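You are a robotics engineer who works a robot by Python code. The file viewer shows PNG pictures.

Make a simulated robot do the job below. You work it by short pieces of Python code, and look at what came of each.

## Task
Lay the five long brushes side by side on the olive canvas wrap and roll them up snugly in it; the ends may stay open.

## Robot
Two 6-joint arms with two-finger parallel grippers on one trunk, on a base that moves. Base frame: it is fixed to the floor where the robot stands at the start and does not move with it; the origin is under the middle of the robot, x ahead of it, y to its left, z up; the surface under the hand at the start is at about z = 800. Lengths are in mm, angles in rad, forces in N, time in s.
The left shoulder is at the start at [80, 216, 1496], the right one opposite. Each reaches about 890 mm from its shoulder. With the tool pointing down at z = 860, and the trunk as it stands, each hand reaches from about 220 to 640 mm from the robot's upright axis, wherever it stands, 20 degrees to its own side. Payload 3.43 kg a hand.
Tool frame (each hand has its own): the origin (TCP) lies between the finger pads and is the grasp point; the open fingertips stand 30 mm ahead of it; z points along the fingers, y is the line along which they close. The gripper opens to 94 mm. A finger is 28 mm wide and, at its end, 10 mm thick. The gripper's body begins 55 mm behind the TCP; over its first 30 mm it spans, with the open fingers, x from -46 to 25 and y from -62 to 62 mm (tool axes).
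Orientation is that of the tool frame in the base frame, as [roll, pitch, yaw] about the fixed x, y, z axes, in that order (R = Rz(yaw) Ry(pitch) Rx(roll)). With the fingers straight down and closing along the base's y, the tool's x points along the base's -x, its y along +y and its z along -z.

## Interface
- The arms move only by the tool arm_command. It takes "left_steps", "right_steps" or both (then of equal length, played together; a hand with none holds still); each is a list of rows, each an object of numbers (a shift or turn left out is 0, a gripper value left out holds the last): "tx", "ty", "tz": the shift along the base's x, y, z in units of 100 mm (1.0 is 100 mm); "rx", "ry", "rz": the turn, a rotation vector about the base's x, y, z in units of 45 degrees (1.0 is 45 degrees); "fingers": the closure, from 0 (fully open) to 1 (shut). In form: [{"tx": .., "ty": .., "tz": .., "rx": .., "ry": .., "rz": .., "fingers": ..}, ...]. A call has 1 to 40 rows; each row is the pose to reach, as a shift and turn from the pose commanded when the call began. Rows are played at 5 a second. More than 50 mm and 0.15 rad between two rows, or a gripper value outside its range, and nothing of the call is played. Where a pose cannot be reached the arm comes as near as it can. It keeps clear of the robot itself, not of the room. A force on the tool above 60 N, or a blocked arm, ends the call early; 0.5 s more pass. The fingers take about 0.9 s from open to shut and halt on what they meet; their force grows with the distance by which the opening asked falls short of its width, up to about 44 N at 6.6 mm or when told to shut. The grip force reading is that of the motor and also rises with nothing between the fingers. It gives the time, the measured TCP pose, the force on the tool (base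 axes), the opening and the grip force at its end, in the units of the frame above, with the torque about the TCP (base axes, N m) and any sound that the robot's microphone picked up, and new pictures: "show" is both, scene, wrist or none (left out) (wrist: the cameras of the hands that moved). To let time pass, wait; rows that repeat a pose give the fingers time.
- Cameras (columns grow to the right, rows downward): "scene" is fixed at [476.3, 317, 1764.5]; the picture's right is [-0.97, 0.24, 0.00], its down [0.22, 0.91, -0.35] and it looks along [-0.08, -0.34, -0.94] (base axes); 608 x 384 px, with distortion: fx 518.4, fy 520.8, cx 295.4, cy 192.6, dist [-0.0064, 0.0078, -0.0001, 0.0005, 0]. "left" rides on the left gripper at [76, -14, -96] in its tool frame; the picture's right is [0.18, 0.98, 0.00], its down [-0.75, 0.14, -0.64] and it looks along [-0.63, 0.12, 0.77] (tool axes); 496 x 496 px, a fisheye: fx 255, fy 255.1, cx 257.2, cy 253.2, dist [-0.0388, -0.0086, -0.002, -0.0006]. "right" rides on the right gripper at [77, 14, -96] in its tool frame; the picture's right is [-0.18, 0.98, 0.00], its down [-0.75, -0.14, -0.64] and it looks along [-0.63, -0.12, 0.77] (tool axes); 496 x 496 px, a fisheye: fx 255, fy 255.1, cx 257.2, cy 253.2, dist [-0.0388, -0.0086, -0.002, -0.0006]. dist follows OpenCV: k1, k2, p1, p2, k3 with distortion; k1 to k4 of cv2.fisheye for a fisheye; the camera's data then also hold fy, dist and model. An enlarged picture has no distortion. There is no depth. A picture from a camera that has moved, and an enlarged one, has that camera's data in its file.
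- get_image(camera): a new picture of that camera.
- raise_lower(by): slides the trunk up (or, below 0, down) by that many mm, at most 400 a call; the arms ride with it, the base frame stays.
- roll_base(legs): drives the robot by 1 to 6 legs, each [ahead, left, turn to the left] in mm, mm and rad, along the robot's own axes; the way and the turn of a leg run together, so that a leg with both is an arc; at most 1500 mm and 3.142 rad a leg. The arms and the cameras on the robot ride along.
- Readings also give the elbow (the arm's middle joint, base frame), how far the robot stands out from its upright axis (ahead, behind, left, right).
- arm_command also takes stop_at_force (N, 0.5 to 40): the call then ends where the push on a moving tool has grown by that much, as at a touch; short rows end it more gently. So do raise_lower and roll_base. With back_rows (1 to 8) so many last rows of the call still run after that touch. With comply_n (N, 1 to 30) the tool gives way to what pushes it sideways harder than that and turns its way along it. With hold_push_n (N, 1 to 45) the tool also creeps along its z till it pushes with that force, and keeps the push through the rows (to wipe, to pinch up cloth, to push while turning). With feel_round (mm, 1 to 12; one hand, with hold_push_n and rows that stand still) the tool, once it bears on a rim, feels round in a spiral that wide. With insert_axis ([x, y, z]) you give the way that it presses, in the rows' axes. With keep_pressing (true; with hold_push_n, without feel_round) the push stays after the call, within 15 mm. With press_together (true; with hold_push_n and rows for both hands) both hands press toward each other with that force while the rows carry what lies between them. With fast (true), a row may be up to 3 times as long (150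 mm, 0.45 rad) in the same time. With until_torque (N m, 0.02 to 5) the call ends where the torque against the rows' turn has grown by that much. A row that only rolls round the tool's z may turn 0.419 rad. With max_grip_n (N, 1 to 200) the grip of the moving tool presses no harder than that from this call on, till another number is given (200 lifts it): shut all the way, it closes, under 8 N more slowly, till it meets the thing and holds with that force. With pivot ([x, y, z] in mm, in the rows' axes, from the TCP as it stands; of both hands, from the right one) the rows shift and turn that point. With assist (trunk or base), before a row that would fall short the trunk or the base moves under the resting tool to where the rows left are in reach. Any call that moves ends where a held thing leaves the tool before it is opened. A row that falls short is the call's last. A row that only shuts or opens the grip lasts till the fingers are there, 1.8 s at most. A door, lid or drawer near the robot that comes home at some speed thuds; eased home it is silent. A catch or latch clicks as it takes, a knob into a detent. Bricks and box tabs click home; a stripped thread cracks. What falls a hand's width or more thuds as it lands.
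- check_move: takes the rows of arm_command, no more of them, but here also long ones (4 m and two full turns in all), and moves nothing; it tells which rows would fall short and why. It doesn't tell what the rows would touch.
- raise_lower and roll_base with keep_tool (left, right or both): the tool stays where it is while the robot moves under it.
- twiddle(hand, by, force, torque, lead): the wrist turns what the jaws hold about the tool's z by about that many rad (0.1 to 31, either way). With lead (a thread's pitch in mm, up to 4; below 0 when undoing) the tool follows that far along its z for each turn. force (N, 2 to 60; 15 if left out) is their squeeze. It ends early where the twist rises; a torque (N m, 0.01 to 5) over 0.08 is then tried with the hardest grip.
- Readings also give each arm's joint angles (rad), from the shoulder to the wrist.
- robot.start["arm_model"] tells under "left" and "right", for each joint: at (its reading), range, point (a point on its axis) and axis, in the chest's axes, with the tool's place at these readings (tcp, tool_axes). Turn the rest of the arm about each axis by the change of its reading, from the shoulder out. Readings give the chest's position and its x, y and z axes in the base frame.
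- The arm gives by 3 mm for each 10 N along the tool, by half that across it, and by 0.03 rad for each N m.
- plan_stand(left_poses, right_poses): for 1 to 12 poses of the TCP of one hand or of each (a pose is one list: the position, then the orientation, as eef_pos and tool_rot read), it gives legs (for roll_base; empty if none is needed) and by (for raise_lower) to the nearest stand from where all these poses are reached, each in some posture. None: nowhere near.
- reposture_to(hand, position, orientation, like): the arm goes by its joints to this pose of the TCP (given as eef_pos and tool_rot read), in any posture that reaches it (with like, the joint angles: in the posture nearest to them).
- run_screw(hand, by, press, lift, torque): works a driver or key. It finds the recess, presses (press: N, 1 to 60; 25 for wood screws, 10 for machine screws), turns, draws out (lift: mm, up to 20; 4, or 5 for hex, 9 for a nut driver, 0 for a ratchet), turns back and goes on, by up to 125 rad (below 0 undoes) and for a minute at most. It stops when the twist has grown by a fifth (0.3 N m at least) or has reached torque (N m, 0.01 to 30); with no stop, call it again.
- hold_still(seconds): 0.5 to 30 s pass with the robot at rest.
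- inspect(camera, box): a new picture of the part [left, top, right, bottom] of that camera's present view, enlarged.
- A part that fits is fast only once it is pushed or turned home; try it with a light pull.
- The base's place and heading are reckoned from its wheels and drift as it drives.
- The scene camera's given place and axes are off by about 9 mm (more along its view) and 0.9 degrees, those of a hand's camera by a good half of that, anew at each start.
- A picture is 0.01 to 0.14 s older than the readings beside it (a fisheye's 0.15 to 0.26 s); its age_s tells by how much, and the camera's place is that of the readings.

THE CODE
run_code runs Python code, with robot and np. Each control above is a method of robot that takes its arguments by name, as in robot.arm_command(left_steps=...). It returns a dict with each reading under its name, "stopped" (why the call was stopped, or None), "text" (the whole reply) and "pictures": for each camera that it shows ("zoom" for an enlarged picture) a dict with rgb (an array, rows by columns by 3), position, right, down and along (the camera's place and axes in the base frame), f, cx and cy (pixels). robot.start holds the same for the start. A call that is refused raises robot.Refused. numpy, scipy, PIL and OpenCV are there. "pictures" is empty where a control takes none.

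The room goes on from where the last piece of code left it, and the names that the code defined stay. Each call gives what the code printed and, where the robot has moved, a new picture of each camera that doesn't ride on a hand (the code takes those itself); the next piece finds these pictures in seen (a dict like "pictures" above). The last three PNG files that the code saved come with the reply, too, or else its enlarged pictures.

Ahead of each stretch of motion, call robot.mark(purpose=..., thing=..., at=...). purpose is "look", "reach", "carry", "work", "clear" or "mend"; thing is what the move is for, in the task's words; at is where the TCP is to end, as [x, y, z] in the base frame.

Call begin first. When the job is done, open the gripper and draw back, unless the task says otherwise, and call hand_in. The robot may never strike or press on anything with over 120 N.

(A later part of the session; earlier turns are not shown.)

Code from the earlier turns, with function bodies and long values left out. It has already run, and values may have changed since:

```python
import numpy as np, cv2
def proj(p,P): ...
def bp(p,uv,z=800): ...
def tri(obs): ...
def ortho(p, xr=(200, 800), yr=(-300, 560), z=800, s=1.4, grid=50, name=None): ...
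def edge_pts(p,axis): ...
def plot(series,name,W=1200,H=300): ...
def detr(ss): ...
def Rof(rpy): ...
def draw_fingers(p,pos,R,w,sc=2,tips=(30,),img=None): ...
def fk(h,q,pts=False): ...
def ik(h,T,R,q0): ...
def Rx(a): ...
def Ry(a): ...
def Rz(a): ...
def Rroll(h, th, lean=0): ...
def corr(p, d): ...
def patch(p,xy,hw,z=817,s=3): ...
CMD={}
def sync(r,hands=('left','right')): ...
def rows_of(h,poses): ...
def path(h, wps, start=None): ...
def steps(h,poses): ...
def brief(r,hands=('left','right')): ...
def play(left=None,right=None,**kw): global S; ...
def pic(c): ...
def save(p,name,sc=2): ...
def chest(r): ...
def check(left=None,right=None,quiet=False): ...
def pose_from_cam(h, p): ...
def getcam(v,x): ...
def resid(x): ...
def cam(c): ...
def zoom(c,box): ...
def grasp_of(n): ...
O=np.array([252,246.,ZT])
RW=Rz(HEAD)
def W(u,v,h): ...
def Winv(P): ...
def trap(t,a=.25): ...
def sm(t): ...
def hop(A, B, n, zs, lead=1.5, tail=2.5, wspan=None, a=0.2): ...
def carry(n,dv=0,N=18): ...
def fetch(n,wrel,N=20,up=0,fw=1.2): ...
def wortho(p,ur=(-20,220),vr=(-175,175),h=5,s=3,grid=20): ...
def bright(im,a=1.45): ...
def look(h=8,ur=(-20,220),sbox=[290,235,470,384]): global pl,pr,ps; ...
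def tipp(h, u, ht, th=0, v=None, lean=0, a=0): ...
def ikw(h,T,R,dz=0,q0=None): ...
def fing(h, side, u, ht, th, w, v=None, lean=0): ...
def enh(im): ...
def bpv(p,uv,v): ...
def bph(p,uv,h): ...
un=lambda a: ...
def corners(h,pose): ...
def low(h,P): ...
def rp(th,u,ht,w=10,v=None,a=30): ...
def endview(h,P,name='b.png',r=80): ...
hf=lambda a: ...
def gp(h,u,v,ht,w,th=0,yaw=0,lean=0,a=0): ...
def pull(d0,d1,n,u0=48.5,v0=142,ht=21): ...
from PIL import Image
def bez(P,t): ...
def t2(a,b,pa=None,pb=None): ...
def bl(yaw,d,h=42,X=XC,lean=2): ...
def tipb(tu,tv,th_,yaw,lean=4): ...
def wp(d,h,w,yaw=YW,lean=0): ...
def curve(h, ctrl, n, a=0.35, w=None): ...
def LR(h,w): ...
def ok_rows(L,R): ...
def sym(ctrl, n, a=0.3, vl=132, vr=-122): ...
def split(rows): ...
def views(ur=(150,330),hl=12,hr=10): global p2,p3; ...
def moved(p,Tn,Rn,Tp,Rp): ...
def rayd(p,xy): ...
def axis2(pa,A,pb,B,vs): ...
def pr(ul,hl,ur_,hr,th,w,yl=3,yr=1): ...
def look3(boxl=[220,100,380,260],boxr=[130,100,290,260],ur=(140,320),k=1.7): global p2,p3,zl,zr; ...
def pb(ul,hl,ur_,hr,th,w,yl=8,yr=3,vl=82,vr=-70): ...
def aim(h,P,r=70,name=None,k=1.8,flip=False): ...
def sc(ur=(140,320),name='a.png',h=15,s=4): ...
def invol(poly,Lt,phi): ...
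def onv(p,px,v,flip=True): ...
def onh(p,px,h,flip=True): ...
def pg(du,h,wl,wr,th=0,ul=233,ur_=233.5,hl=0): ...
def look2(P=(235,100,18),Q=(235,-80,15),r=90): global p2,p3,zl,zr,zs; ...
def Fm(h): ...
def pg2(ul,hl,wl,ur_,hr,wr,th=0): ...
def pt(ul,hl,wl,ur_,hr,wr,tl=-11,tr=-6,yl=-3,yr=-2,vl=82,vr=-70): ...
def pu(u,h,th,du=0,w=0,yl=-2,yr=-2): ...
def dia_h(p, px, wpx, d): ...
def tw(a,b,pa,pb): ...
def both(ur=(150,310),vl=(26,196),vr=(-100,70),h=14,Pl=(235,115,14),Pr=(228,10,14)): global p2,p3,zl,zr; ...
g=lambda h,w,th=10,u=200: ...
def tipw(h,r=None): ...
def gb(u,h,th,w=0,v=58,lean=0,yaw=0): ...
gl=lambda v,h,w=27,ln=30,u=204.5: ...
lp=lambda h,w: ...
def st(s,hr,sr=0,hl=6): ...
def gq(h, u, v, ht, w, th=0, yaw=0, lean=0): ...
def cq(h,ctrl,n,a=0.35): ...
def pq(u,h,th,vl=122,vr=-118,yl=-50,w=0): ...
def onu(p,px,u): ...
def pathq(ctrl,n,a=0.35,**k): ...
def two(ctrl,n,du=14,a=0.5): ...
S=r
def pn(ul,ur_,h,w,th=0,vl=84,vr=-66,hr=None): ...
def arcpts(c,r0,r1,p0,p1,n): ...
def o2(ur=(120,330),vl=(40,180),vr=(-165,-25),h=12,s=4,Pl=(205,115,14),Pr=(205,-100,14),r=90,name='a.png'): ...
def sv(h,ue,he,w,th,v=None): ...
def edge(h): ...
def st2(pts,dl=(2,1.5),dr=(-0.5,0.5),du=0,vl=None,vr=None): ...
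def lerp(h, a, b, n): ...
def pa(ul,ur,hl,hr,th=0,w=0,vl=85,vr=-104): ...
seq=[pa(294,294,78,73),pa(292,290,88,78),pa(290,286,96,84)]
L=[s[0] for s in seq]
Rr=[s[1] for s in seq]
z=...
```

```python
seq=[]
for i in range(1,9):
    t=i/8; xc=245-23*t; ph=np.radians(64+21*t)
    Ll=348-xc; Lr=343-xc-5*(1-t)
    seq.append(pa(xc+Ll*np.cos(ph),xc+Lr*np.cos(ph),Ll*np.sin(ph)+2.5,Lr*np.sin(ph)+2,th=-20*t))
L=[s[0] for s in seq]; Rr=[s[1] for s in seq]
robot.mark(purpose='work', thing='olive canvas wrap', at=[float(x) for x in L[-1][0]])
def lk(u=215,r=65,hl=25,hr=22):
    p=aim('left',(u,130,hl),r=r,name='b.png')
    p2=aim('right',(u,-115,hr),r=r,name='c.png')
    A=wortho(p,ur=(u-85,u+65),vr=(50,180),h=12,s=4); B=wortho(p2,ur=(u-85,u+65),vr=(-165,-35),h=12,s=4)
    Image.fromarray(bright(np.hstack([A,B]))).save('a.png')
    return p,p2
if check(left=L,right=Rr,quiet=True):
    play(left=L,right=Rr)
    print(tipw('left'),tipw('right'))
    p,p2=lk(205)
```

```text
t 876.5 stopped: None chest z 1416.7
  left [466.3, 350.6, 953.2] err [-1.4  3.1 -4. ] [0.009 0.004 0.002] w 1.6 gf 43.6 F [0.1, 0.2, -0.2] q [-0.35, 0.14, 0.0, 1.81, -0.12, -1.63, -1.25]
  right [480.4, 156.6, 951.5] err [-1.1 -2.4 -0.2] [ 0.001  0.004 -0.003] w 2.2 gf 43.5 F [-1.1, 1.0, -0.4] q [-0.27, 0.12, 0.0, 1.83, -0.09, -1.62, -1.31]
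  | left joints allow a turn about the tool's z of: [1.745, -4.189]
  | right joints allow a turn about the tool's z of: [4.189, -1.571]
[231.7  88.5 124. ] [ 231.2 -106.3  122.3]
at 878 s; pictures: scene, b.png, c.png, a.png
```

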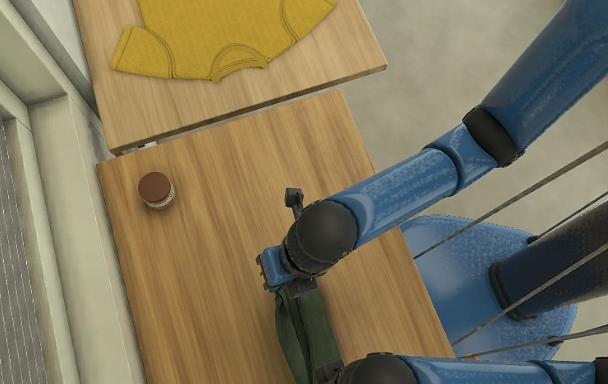

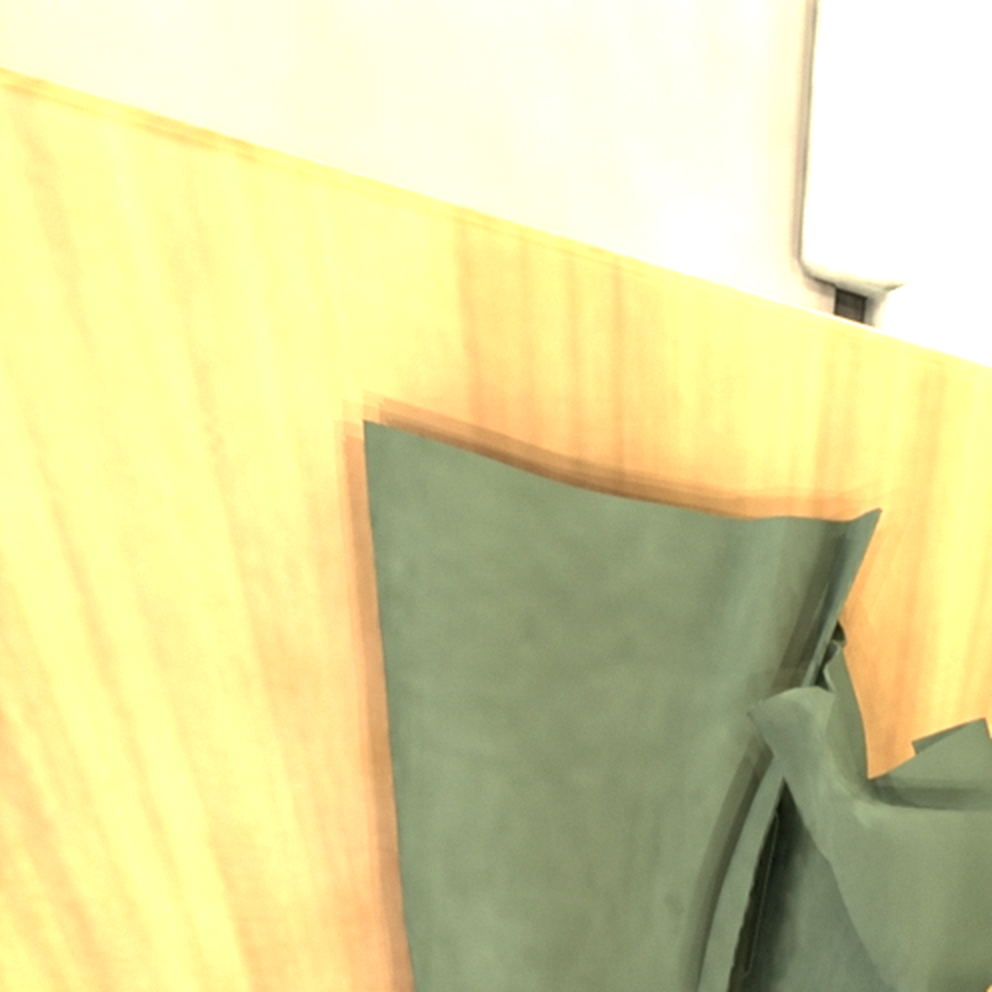

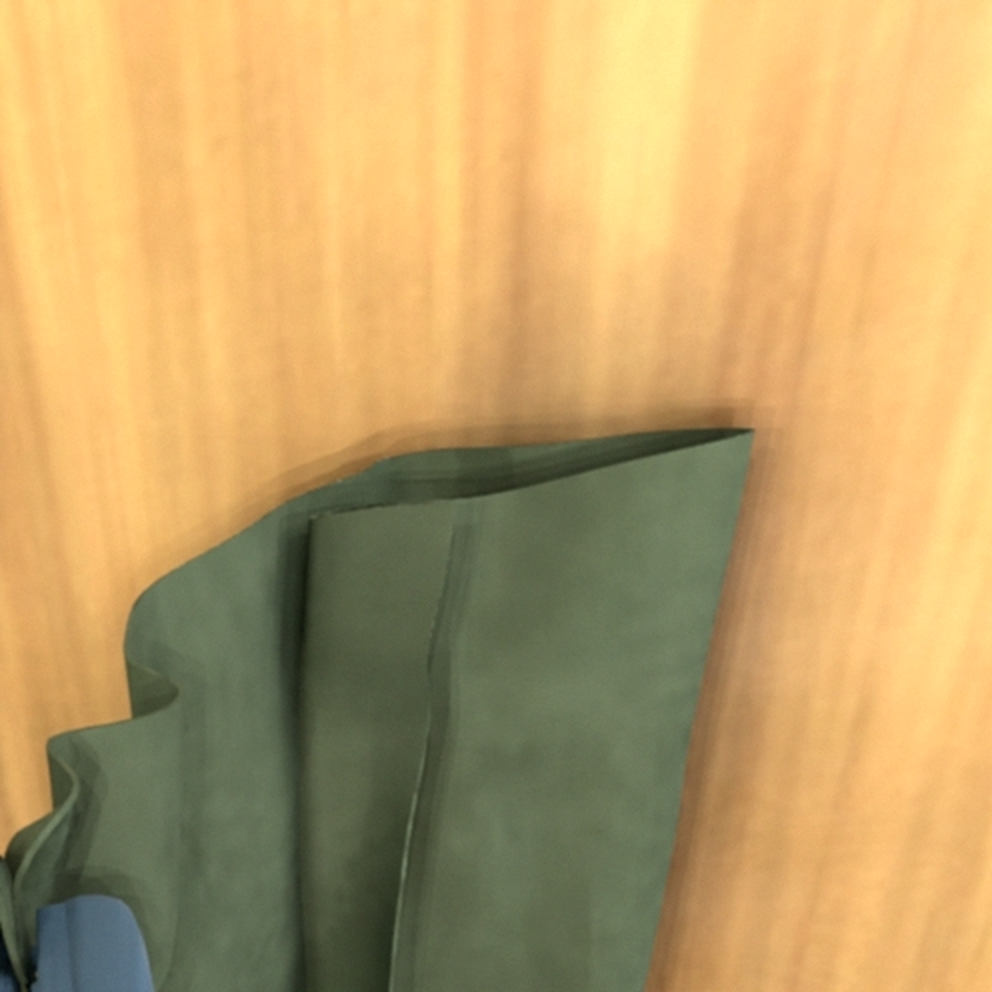

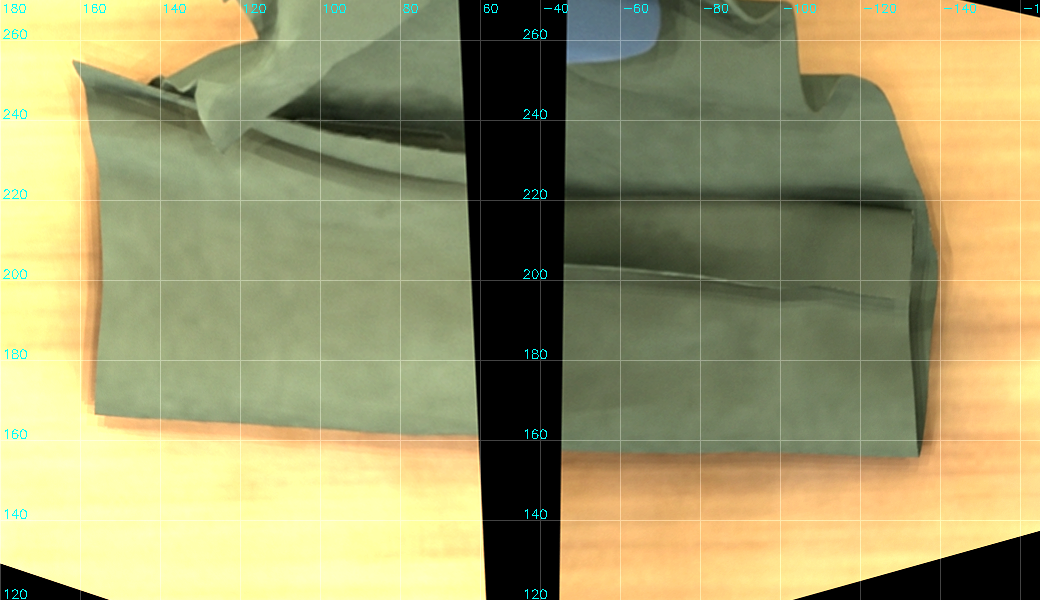

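```python
seq=[pa(228,229,133,124,th=-22,vl=88),pa(223,226,138,126,th=-23,vl=90),pa(218,224,143,128,th=-24,vl=92)]
L=[s[0] for s in seq]; Rr=[s[1] for s in seq]
if check(left=L,right=Rr,quiet=True):
    play(left=L,right=Rr)
    print(tipw('left'),tipw('right'))
    p,p2=lk(200)
```

```text
t 881.2 stopped: None chest z 1415.7
  left [449.3, 353.4, 968.6] err [-1.   0.2 -2.8] [ 0.004  0.002 -0.001] w 1.6 gf 43.9 F [0.3, -0.4, 0.5] q [-0.36, 0.07, 0.0, 1.93, -0.14, -1.61, -1.25]
  right [469.8, 157.4, 955.7] err [-1.2 -0.8 -0.7] [-0.     0.003 -0.   ] w 2.2 gf 43.8 F [0.3, 1.5, 0.3] q [-0.3, 0.06, 0.0, 1.9, -0.12, -1.56, -1.3]
  | left joints allow a turn about the tool's z of: [1.745, -4.189]
  | right joints allow a turn about the tool's z of: [4.189, -1.571]
[217.   92.4 140.2] [ 222.7 -104.7  127.3]
at 882 s; pictures: scene, b.png, c.png, a.png
```

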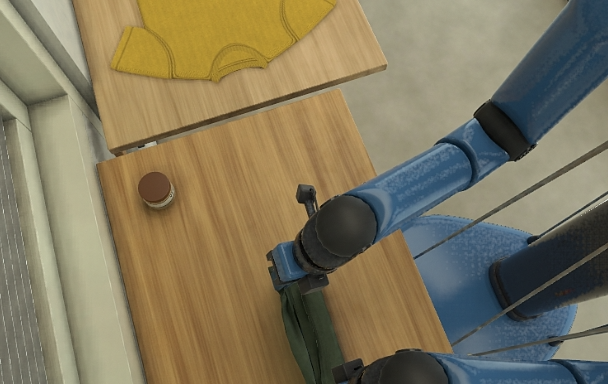

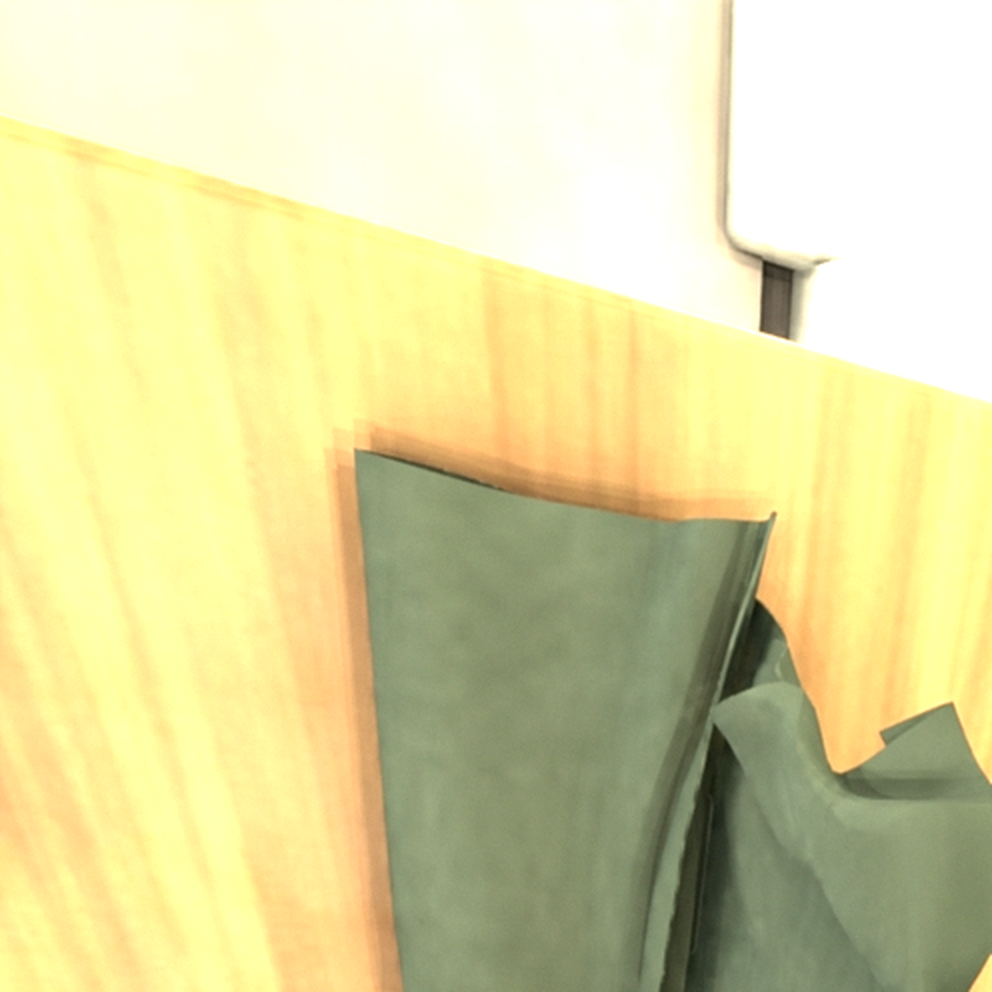

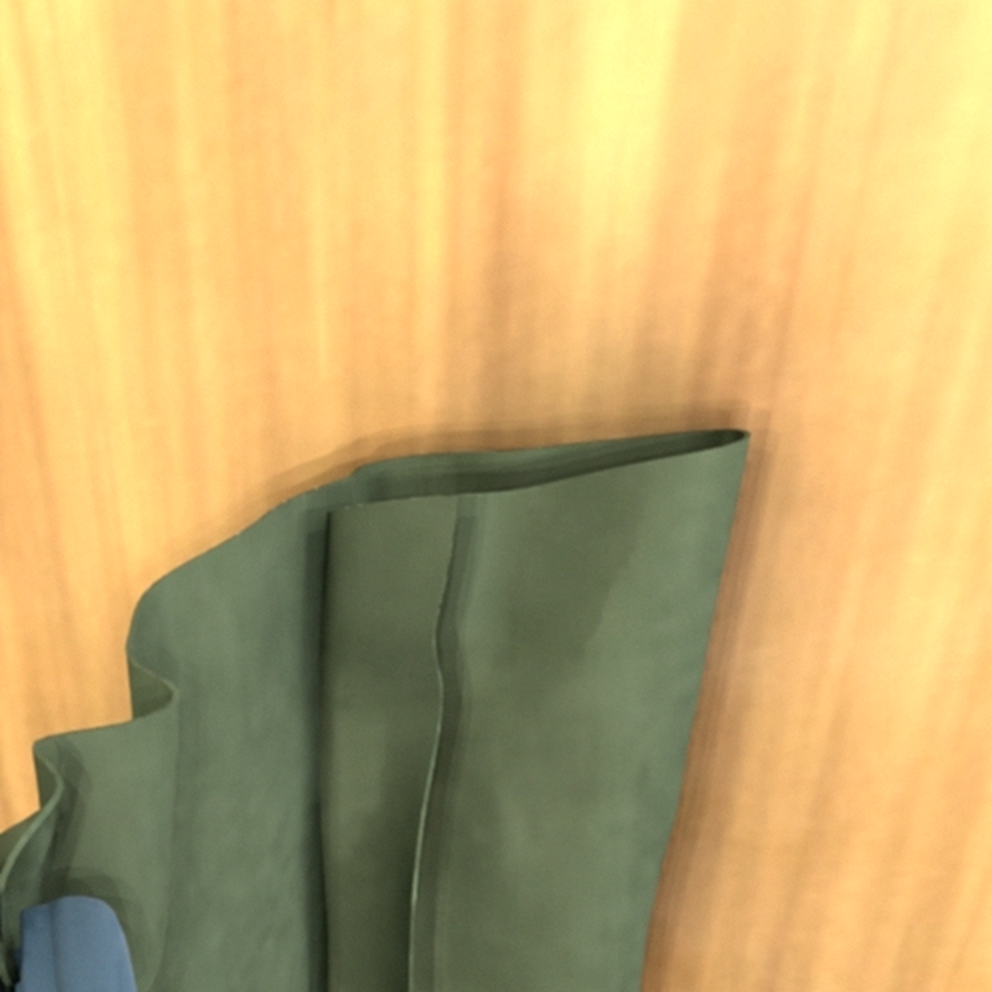

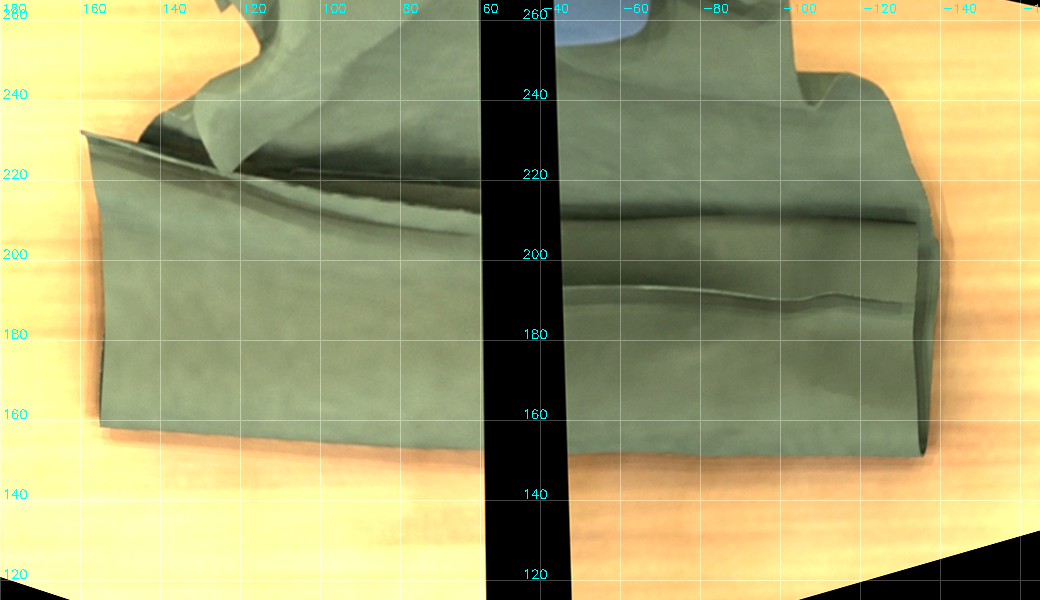

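```python
seq=[pa(236,241,136,124,th=-23,vl=90),pa(256,258,124,114,th=-22,vl=88),pa(275,275,106,98,th=-21,vl=87),pa(291,289,84,78,th=-20,vl=86),pa(300,297,62,58,th=-20,vl=86)]
L=[s[0] for s in seq]; Rr=[s[1] for s in seq]
if check(left=L,right=Rr,quiet=True):
    play(left=L,right=Rr)
    print(tipw('left'),tipw('right'))
    p,p2=lk(205,r=85)
```

```text
t 883.1 stopped: None chest z 1415.8
  left [533.7, 355.2, 887.6] err [-0.8  1.7 -3.6] [ 0.006 -0.    -0.002] w 1.6 gf 44.1 F [-0.7, 0.9, 0.1] q [-0.3, 0.29, 0.0, 1.4, -0.11, -1.36, -1.27]
  right [548.1, 163.5, 886.0] err [ 2.4 -0.3 -1.2] [ 0.002  0.003 -0.002] w 2.2 gf 43.8 F [0.0, 0.2, 0.1] q [-0.24, 0.27, 0.0, 1.43, -0.08, -1.36, -1.33]
  | left joints allow a turn about the tool's z of: [1.745, -4.189]
  | right joints allow a turn about the tool's z of: [4.189, -1.571]
[299.4  87.9  58.4] [ 299.3 -104.4   56.8]
at 883 s; pictures: scene, b.png, c.png, a.png
```

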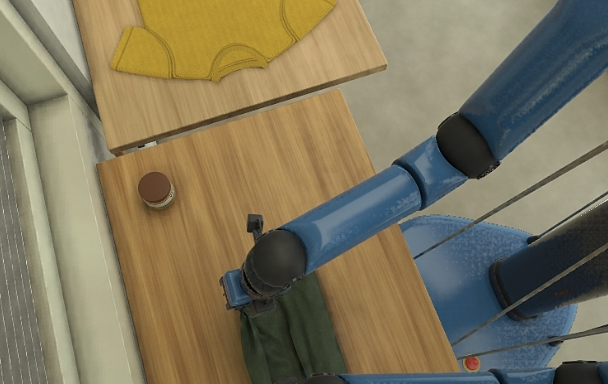

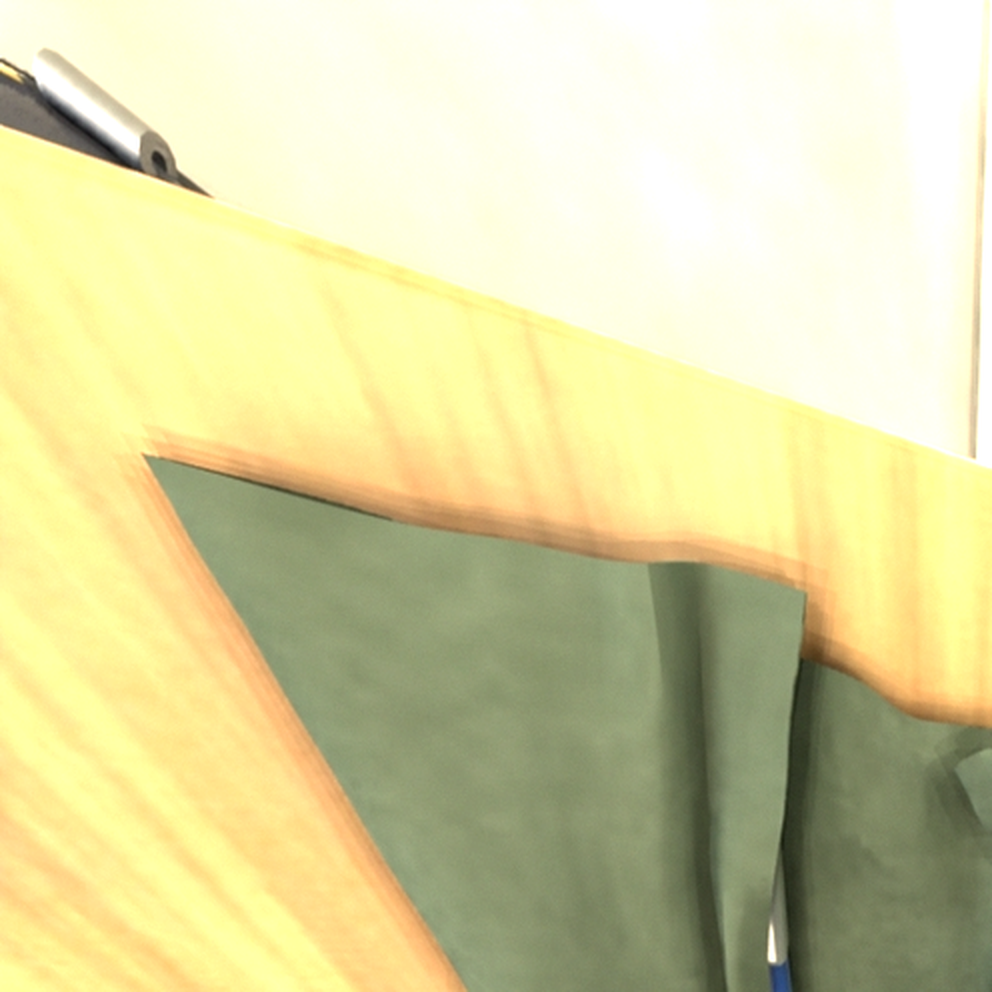

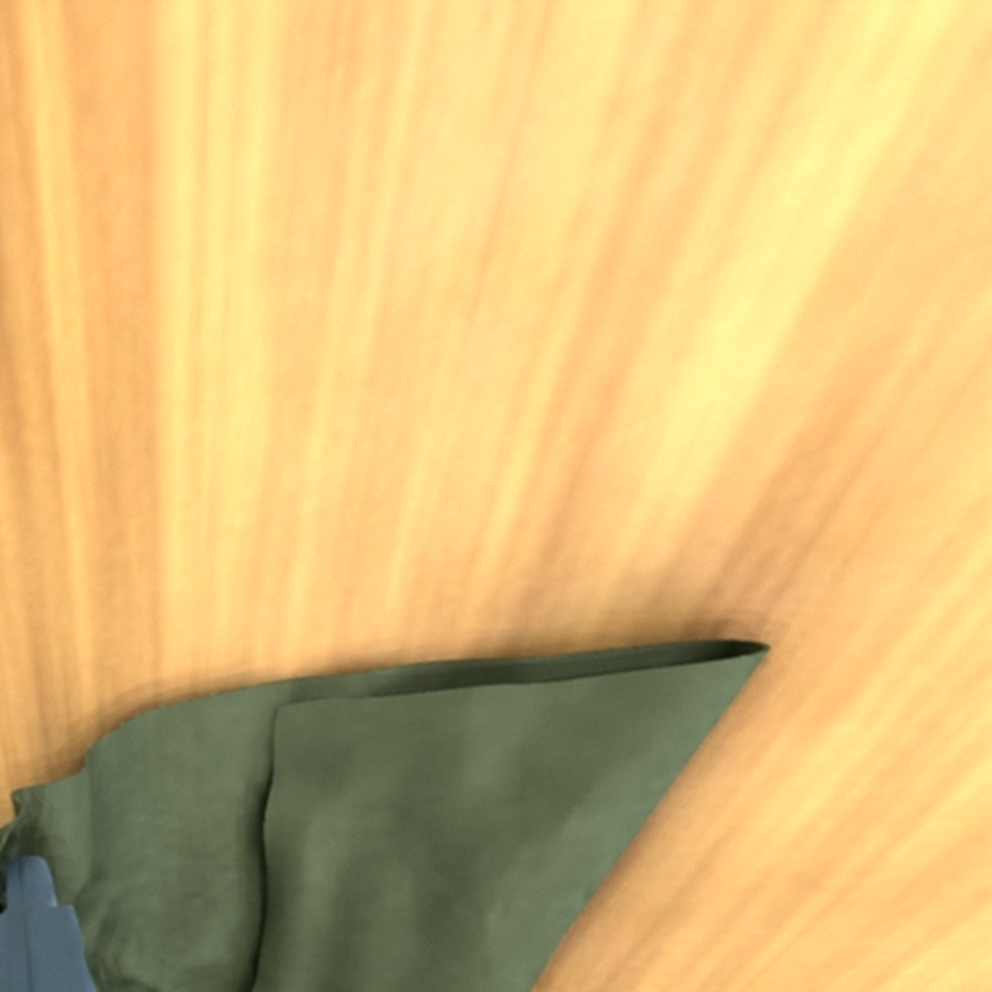

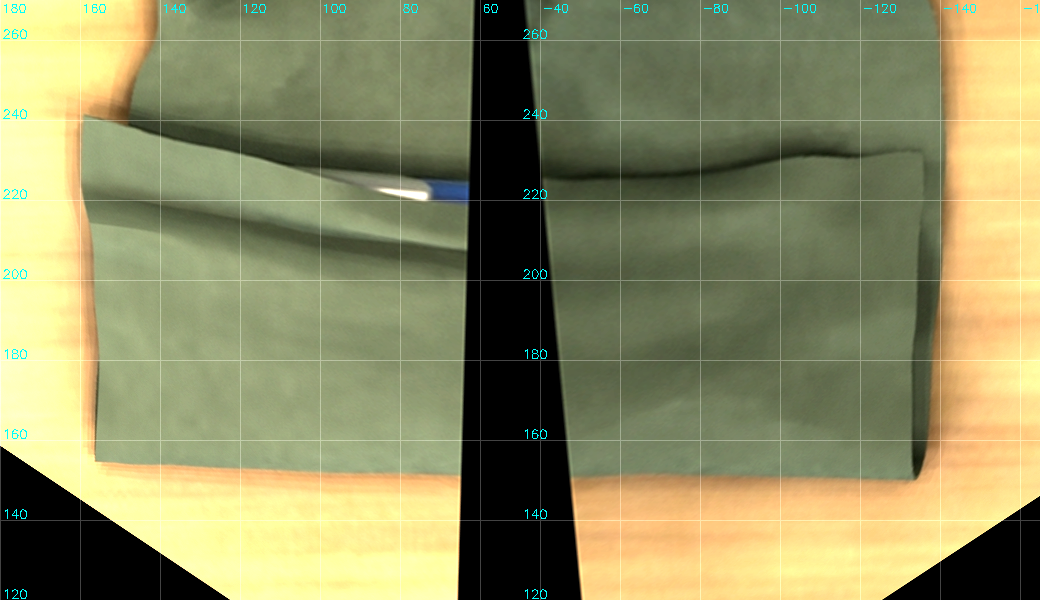

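```python
def inv2(poly,Lt,phi):
    # string fixed at poly[0], wraps counter-clockwise (far side -> top -> near side); phi = direction of the free part
    P=[np.array(p,float) for p in poly]; cur=P[0]; rem=Lt
    for q in P[1:]:
        d=q-cur; a=np.degrees(np.arctan2(d[1],d[0]))%360
        if phi>a: rem-=np.linalg.norm(d); cur=q
        else: break
    return cur+rem*np.array([np.cos(np.radians(phi)),np.sin(np.radians(phi))])
polyL=[(219,2),(217,24),(195,32),(160,23),(150,11)]
polyR=[(213,2),(212,19),(192,25),(159,20),(150,10)]
phis=[44,54,64,74,84,94,104,114,124,134,144,154,164]
seq=[]
for i,ph in enumerate(phis):
    k=min(1,(i+1)/5)
    a=inv2(polyL,112+28*k,ph); b=inv2(polyR,106+21*k,ph)
    seq.append(pa(a[0],b[0],a[1]+2.5,b[1]+1,th=-20,vl=90,vr=-104))
    print(ph,np.round(a),np.round(b))
L=[s[0] for s in seq]; Rr=[s[1] for s in seq]
robot.mark(purpose='work', thing='olive canvas wrap', at=[float(x) for x in L[-1][0]])
if check(left=L,right=Rr,quiet=True):
    play(left=L,right=Rr)
    print(tipw('left'),tipw('right'))
    p,p2=lk(180,r=90)
```

```text
44 [304.  84.] [292.  79.]
54 [291. 102.] [280.  95.]
64 [275. 118.] [265. 109.]
74 [256. 131.] [247. 120.]
84 [234. 141.] [226. 128.]
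94 [209. 142.] [204. 129.]
104 [188. 138.] [185. 126.]
114 [169. 132.] [167. 119.]
124 [151. 122.] [151. 110.]
134 [135. 109.] [136.  98.]
144 [122.  93.] [123.  84.]
154 [111.  76.] [113.  67.]
164 [104.  58.] [106.  50.]
t 886.3 stopped: None chest z 1415.8
  left [339.3, 344.8, 886.4] err [ 0.4  2.  -3.3] [ 0.006 -0.     0.003] w 1.6 gf 44.0 F [1.3, -0.4, 0.9] q [-0.49, -0.21, 0.0, 1.98, -0.17, -1.46, -1.09]
  right [356.5, 149.1, 878.7] err [ 0.9 -0.4 -1. ] [ 0.003 -0.    -0.002] w 2.2 gf 44.0 F [-0.3, 0.0, -0.4] q [-0.4, -0.24, 0.0, 1.98, -0.14, -1.42, -1.16]
  | left joints allow a turn about the tool's z of: [1.92, -4.014]
  | right joints allow a turn about the tool's z of: [4.189, -1.745]
[104.7  92.2  57.2] [ 107.2 -104.4   49.5]
at 886 s; pictures: scene, b.png, c.png, a.png
```

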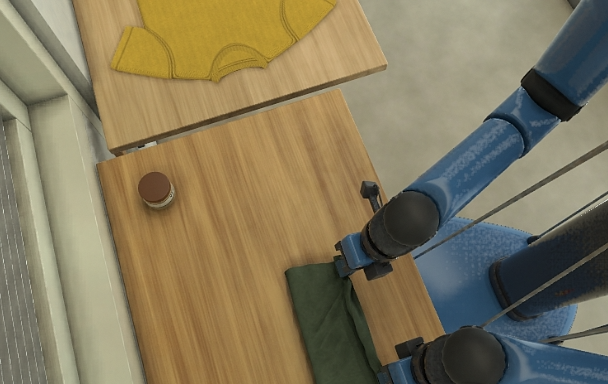

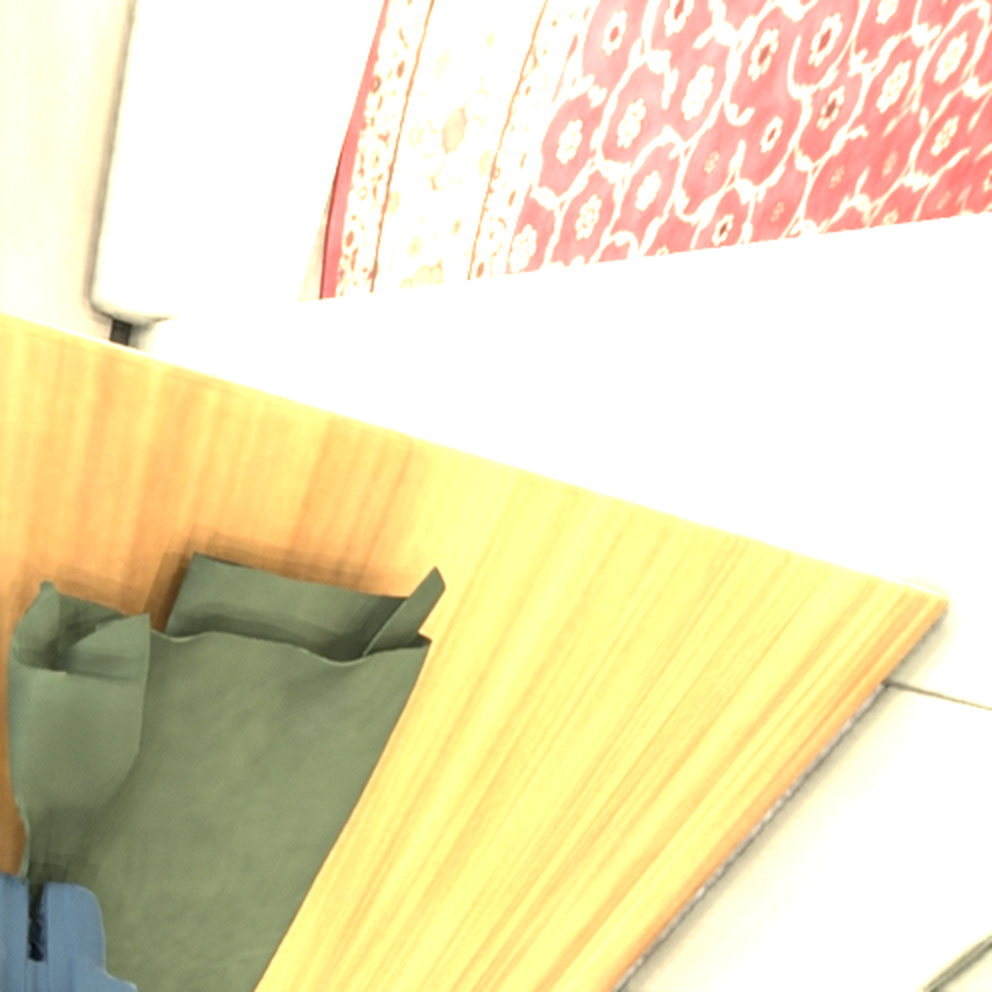

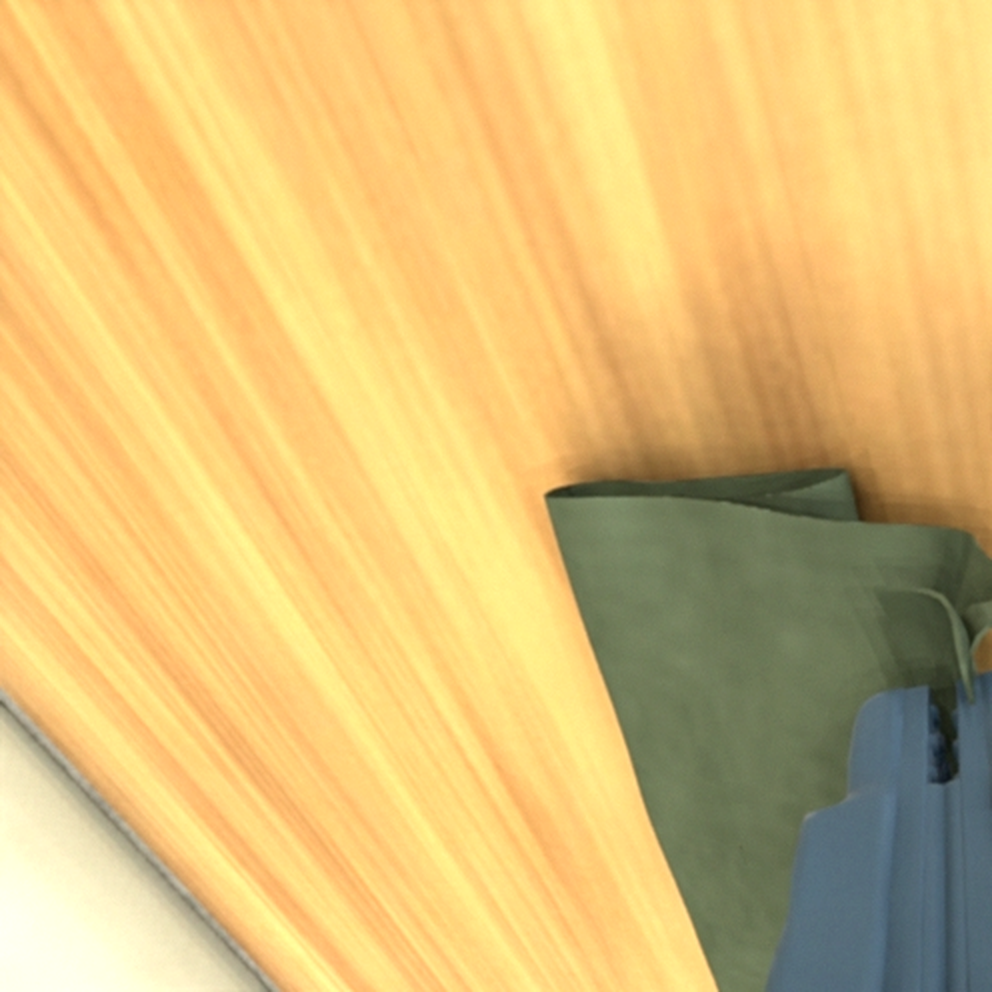

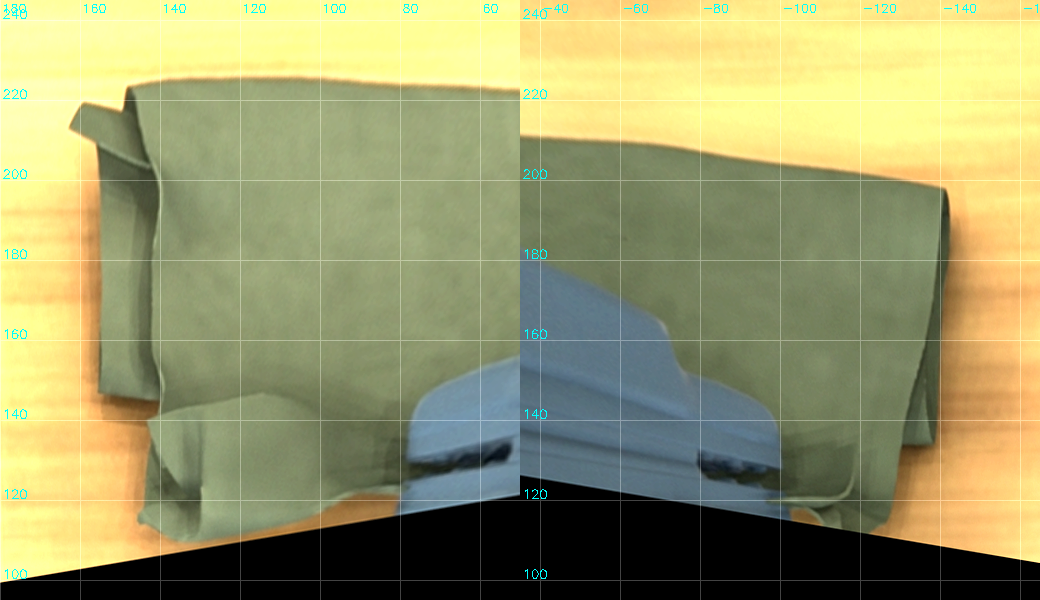

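```python
seq=[pa(103,105,44,37,th=-17,vl=90),pa(103,105,30,25,th=-13,vl=90),pa(105,106,18,15,th=-9,vl=90),pa(106,107,12,10,th=-6,vl=90)]
rel=[pa(103,104,12,10,th=-5,w=10,vl=90),pa(97,98,12,10,th=-4,w=13,vl=90),pa(86,87,14,12,th=-2,w=14,vl=90),pa(76,77,24,22,th=0,w=14,vl=90),pa(74,75,44,42,th=0,w=20,vl=92)]
L=[s[0] for s in seq]; Rr=[s[1] for s in seq]
L1=[s[0] for s in rel]; R1=[s[1] for s in rel]
L2=lerp('left',(74,92,44,20,0,0),(130,150,62,60,0,22),3)+lerp('left',(130,150,62,60,0,22),(172,190,34,86,0,48),4)
R2=lerp('right',(75,-104,42,20,0,0),(128,-148,62,60,0,22),3)+lerp('right',(128,-148,62,60,0,22),(163,-172,32,86,0,48),4)
print(low('left',L2),low('right',R2))
if check(left=L+L1+L2,right=Rr+R1+R2):
    play(left=L,right=Rr)
    robot.mark(purpose='clear', thing='olive canvas wrap', at=[float(x) for x in L1[-1][0]])
    play(left=L1,right=R1)
    robot.mark(purpose='look', thing='olive canvas wrap', at=[float(x) for x in L2[-1][0]])
    play(left=L2,right=R2)
    pL=aim('left',(172,145,14),r=75,name='b.png',flip=True)
    pR=aim('right',(160,-125,12),r=75,name='c.png',flip=True)
    z=zoom('scene',[240,230,440,384])
    Image.fromarray(bright(wortho(z,ur=(40,260),vr=(-160,100),h=12,s=4))).save('a.png')
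```

```text
[48.2, 52.5, 56.8, 48.3, 40.0, 31.7, 23.6] [46.9, 51.8, 56.8, 47.8, 39.0, 30.2, 21.6]
check 16 [(30.3, 0.128), (26.4, 0.128)] every row is in reach
t 887.5 stopped: None chest z 1416.4
  left [346.6, 343.7, 839.3] err [-1.2  0.2 -3.5] [-0.001 -0.005 -0.001] w 1.6 gf 43.8 F [0.4, 0.2, 0.0] q [-0.41, -0.08, 0.0, 1.74, -0.04, -1.56, -1.17]
  right [363.1, 149.2, 839.1] err [-0.3 -0.9 -1.7] [-0.001  0.004 -0.001] w 2.2 gf 44.3 F [0.1, -0.4, 0.6] q [-0.34, -0.09, 0.0, 1.76, -0.03, -1.57, -1.24]
  | left joints allow a turn about the tool's z of: [1.745, -4.014]
  | right joints allow a turn about the tool's z of: [4.189, -1.745]
t 889.1 stopped: None chest z 1415.0
  left [318.7, 343.8, 873.5] err [-0.2  0.5 -1.5] [ 0.006  0.    -0.001] w 20.1 gf 0.1 F [-0.6, 0.2, 0.3] q [-0.41, -0.09, 0.0, 1.86, -0.0, -1.77, -1.16]
  right [334.9, 146.2, 872.2] err [ 0.3 -1.7 -0.8] [ 0.002  0.002 -0.002] w 19.7 gf 0.1 F [-0.3, 0.2, -0.4] q [-0.34, -0.11, 0.0, 1.88, 0.0, -1.77, -1.23]
  | left joints allow a turn about the tool's z of: [1.745, -4.014]
  | right joints allow a turn about the tool's z of: [4.189, -1.745]
t 891.0 stopped: None chest z 1416.1
  left [406.3, 473.3, 851.7] err [-1.3  2.7 -3.4] [ 0.004  0.001 -0.002] w 86.1 gf 0.0 F [0.1, 0.3, 0.3] q [0.36, 0.2, 0.0, 1.24, 0.78, -1.74, -1.91]
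  right [429.5, 64.8, 850.7] err [ 0.4  0.3 -2.4] [-0.002  0.001  0.005] w 86.2 gf 0.0 F [-0.4, -1.2, 0.4] q [0.34, 0.17, 0.0, 1.28, 0.79, -1.74, -1.9]
  | left joints allow a turn about the tool's z of: [1.047, -4.887]
  | right joints allow a turn about the tool's z of: [4.887, -1.047]
at 891 s; pictures: scene, b.png, c.png, a.png
```

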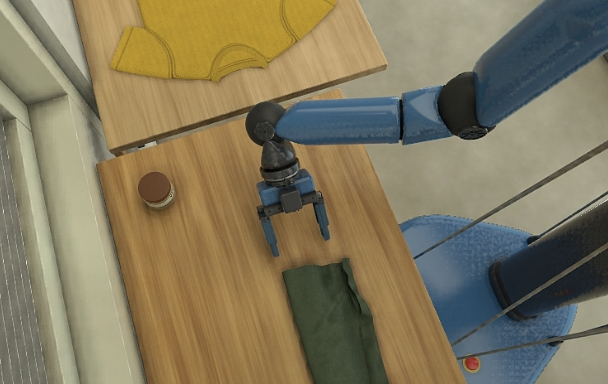

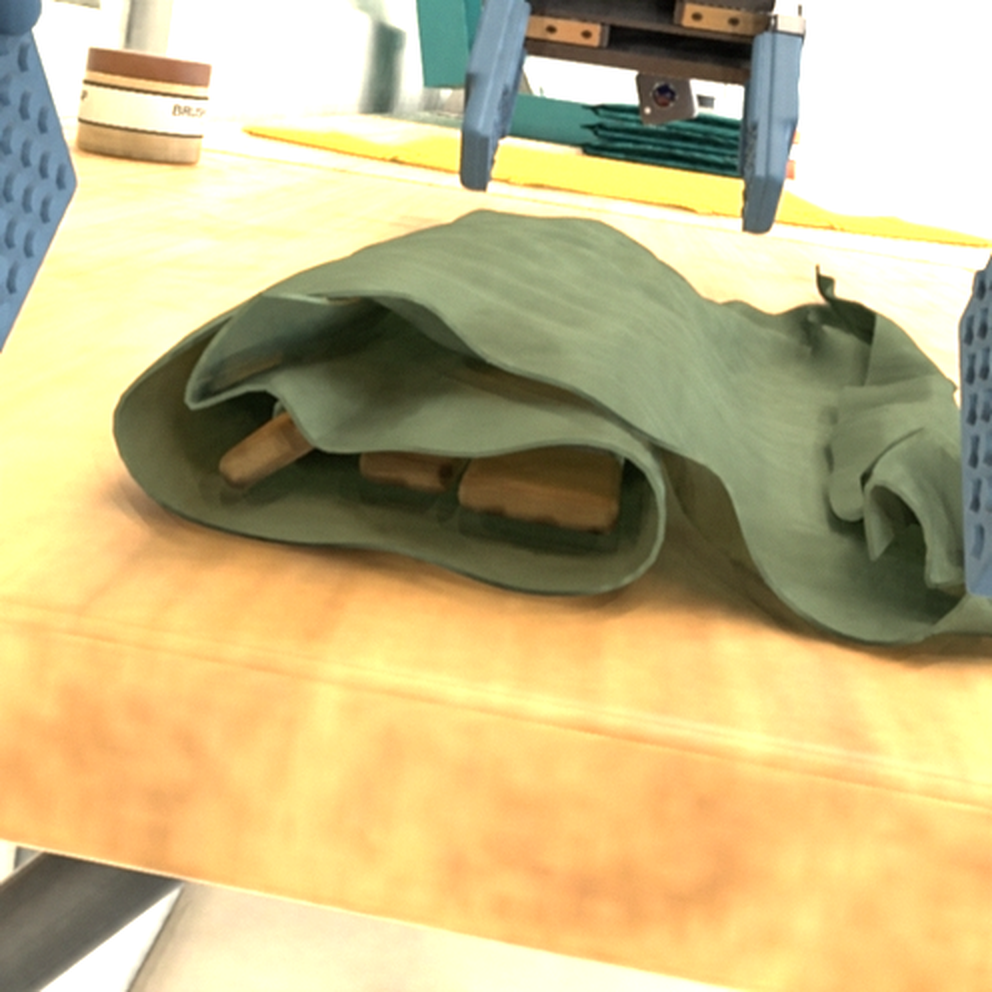

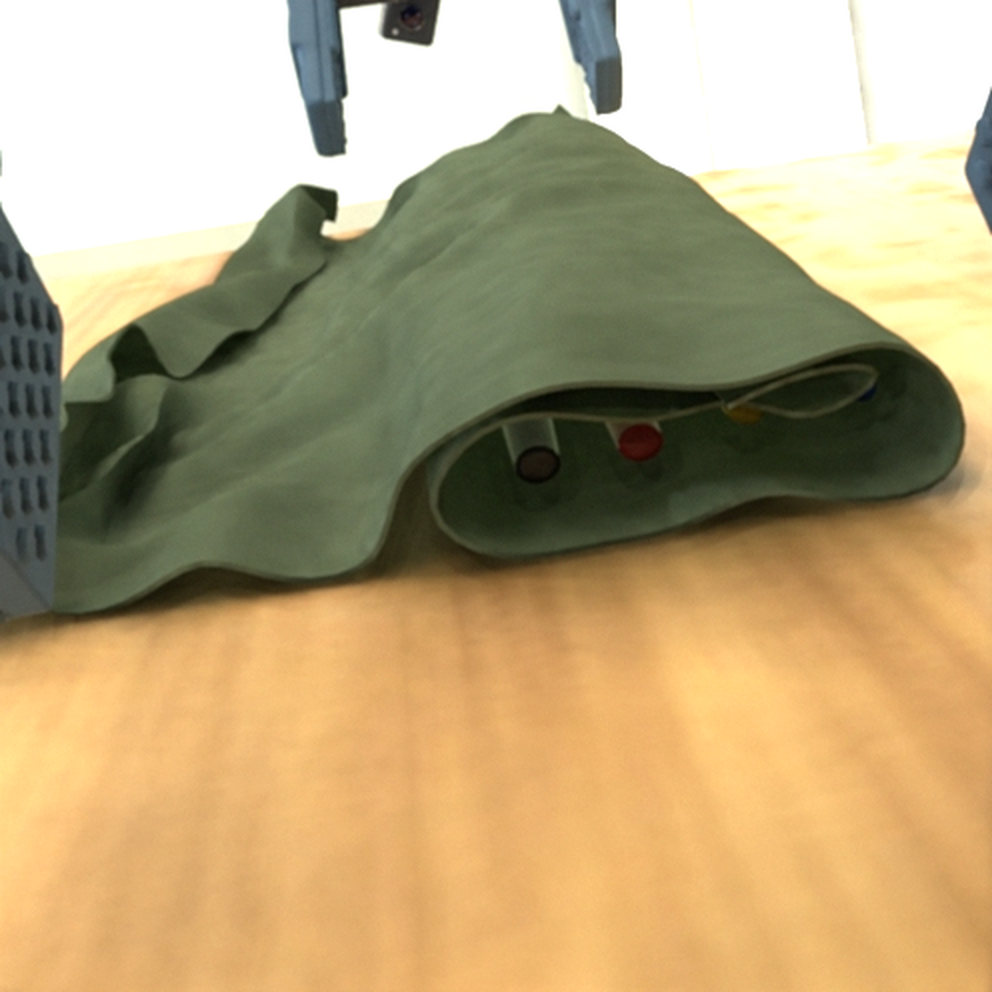

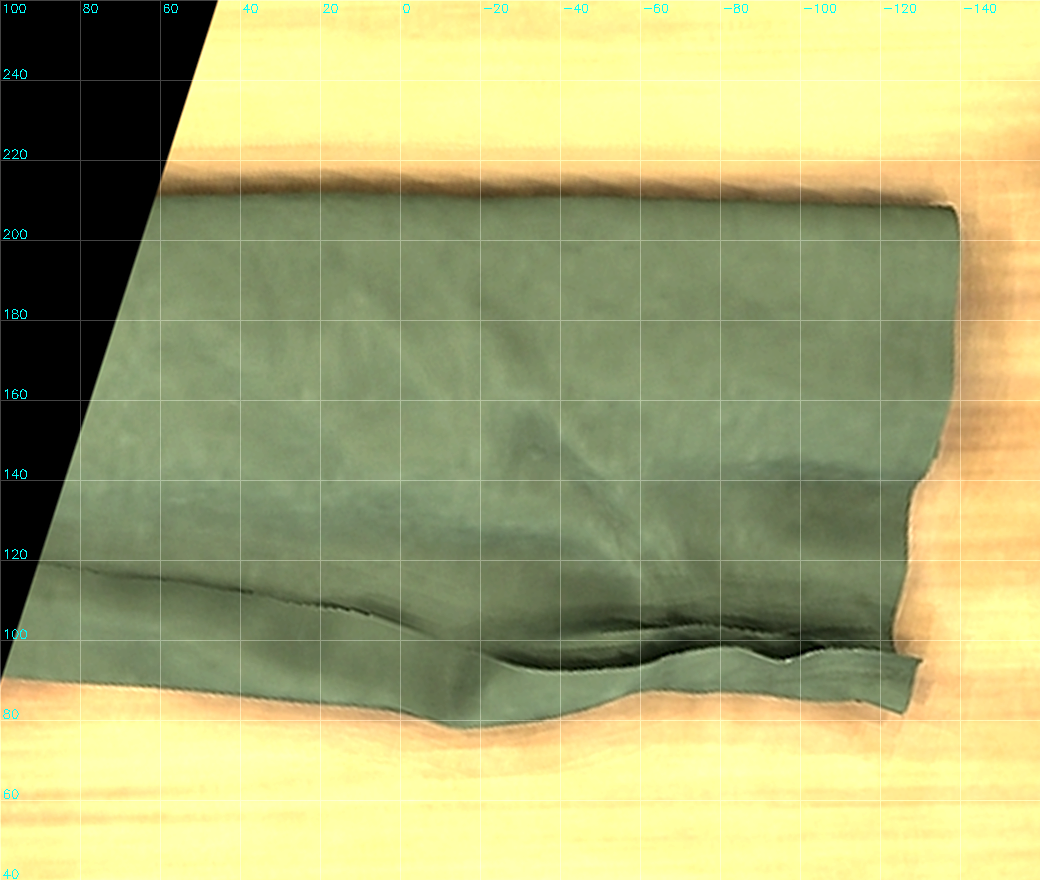

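```python
def xsec(p,v,ur,hr=(-8,48),s=9):
    us=np.arange(ur[0],ur[1],1/s); hs=np.arange(hr[1],hr[0],-1/s)
    U,H=np.meshgrid(us,hs); P=np.stack([U,np.full_like(U,v),H],-1).reshape(-1,3)
    Pb=P@RW.T+O
    px=proj(p,Pb).reshape(len(hs),len(us),2).astype(np.float32)
    im=cv2.remap(p['rgb'],px[...,0],px[...,1],cv2.INTER_CUBIC)
    im=(255*(im/255.)**0.6).astype(np.uint8).copy()
    for u in range(int(np.ceil(ur[0]/10)*10),int(ur[1]),10):
        x=int((u-ur[0])*s); cv2.line(im,(x,0),(x,8),(0,255,255),1); cv2.line(im,(x,im.shape[0]-9),(x,im.shape[0]),(0,255,255),1); cv2.putText(im,str(u),(x-12,22),0,0.42,(255,0,0),1)
    for h in range(0,int(hr[1]),10):
        y=int((hr[1]-h)*s); cv2.line(im,(0,y),(12,y),(0,255,255),1); cv2.putText(im,str(h),(14,y+4),0,0.42,(255,0,0),1)
    return im
pL=aim('left',(165,145,14),r=90); pR=aim('right',(155,-125,12),r=90)
print(Winv(np.array(pL['position'])),Winv(np.array(pR['position'])))
A=xsec(pL,153,(70,235)); B=xsec(pL,140,(70,235))
Image.fromarray(np.vstack([A,B])).save('a.png')
A=xsec(pR,-133,(70,235)); B=xsec(pR,-115,(70,235))
Image.fromarray(np.vstack([A,B])).save('b.png')
```

```text
[158.08386155 328.40814991  56.51996627] [ 154.73238571 -303.40955068   62.15020241]
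at 891 s; pictures: a.png, b.png
```

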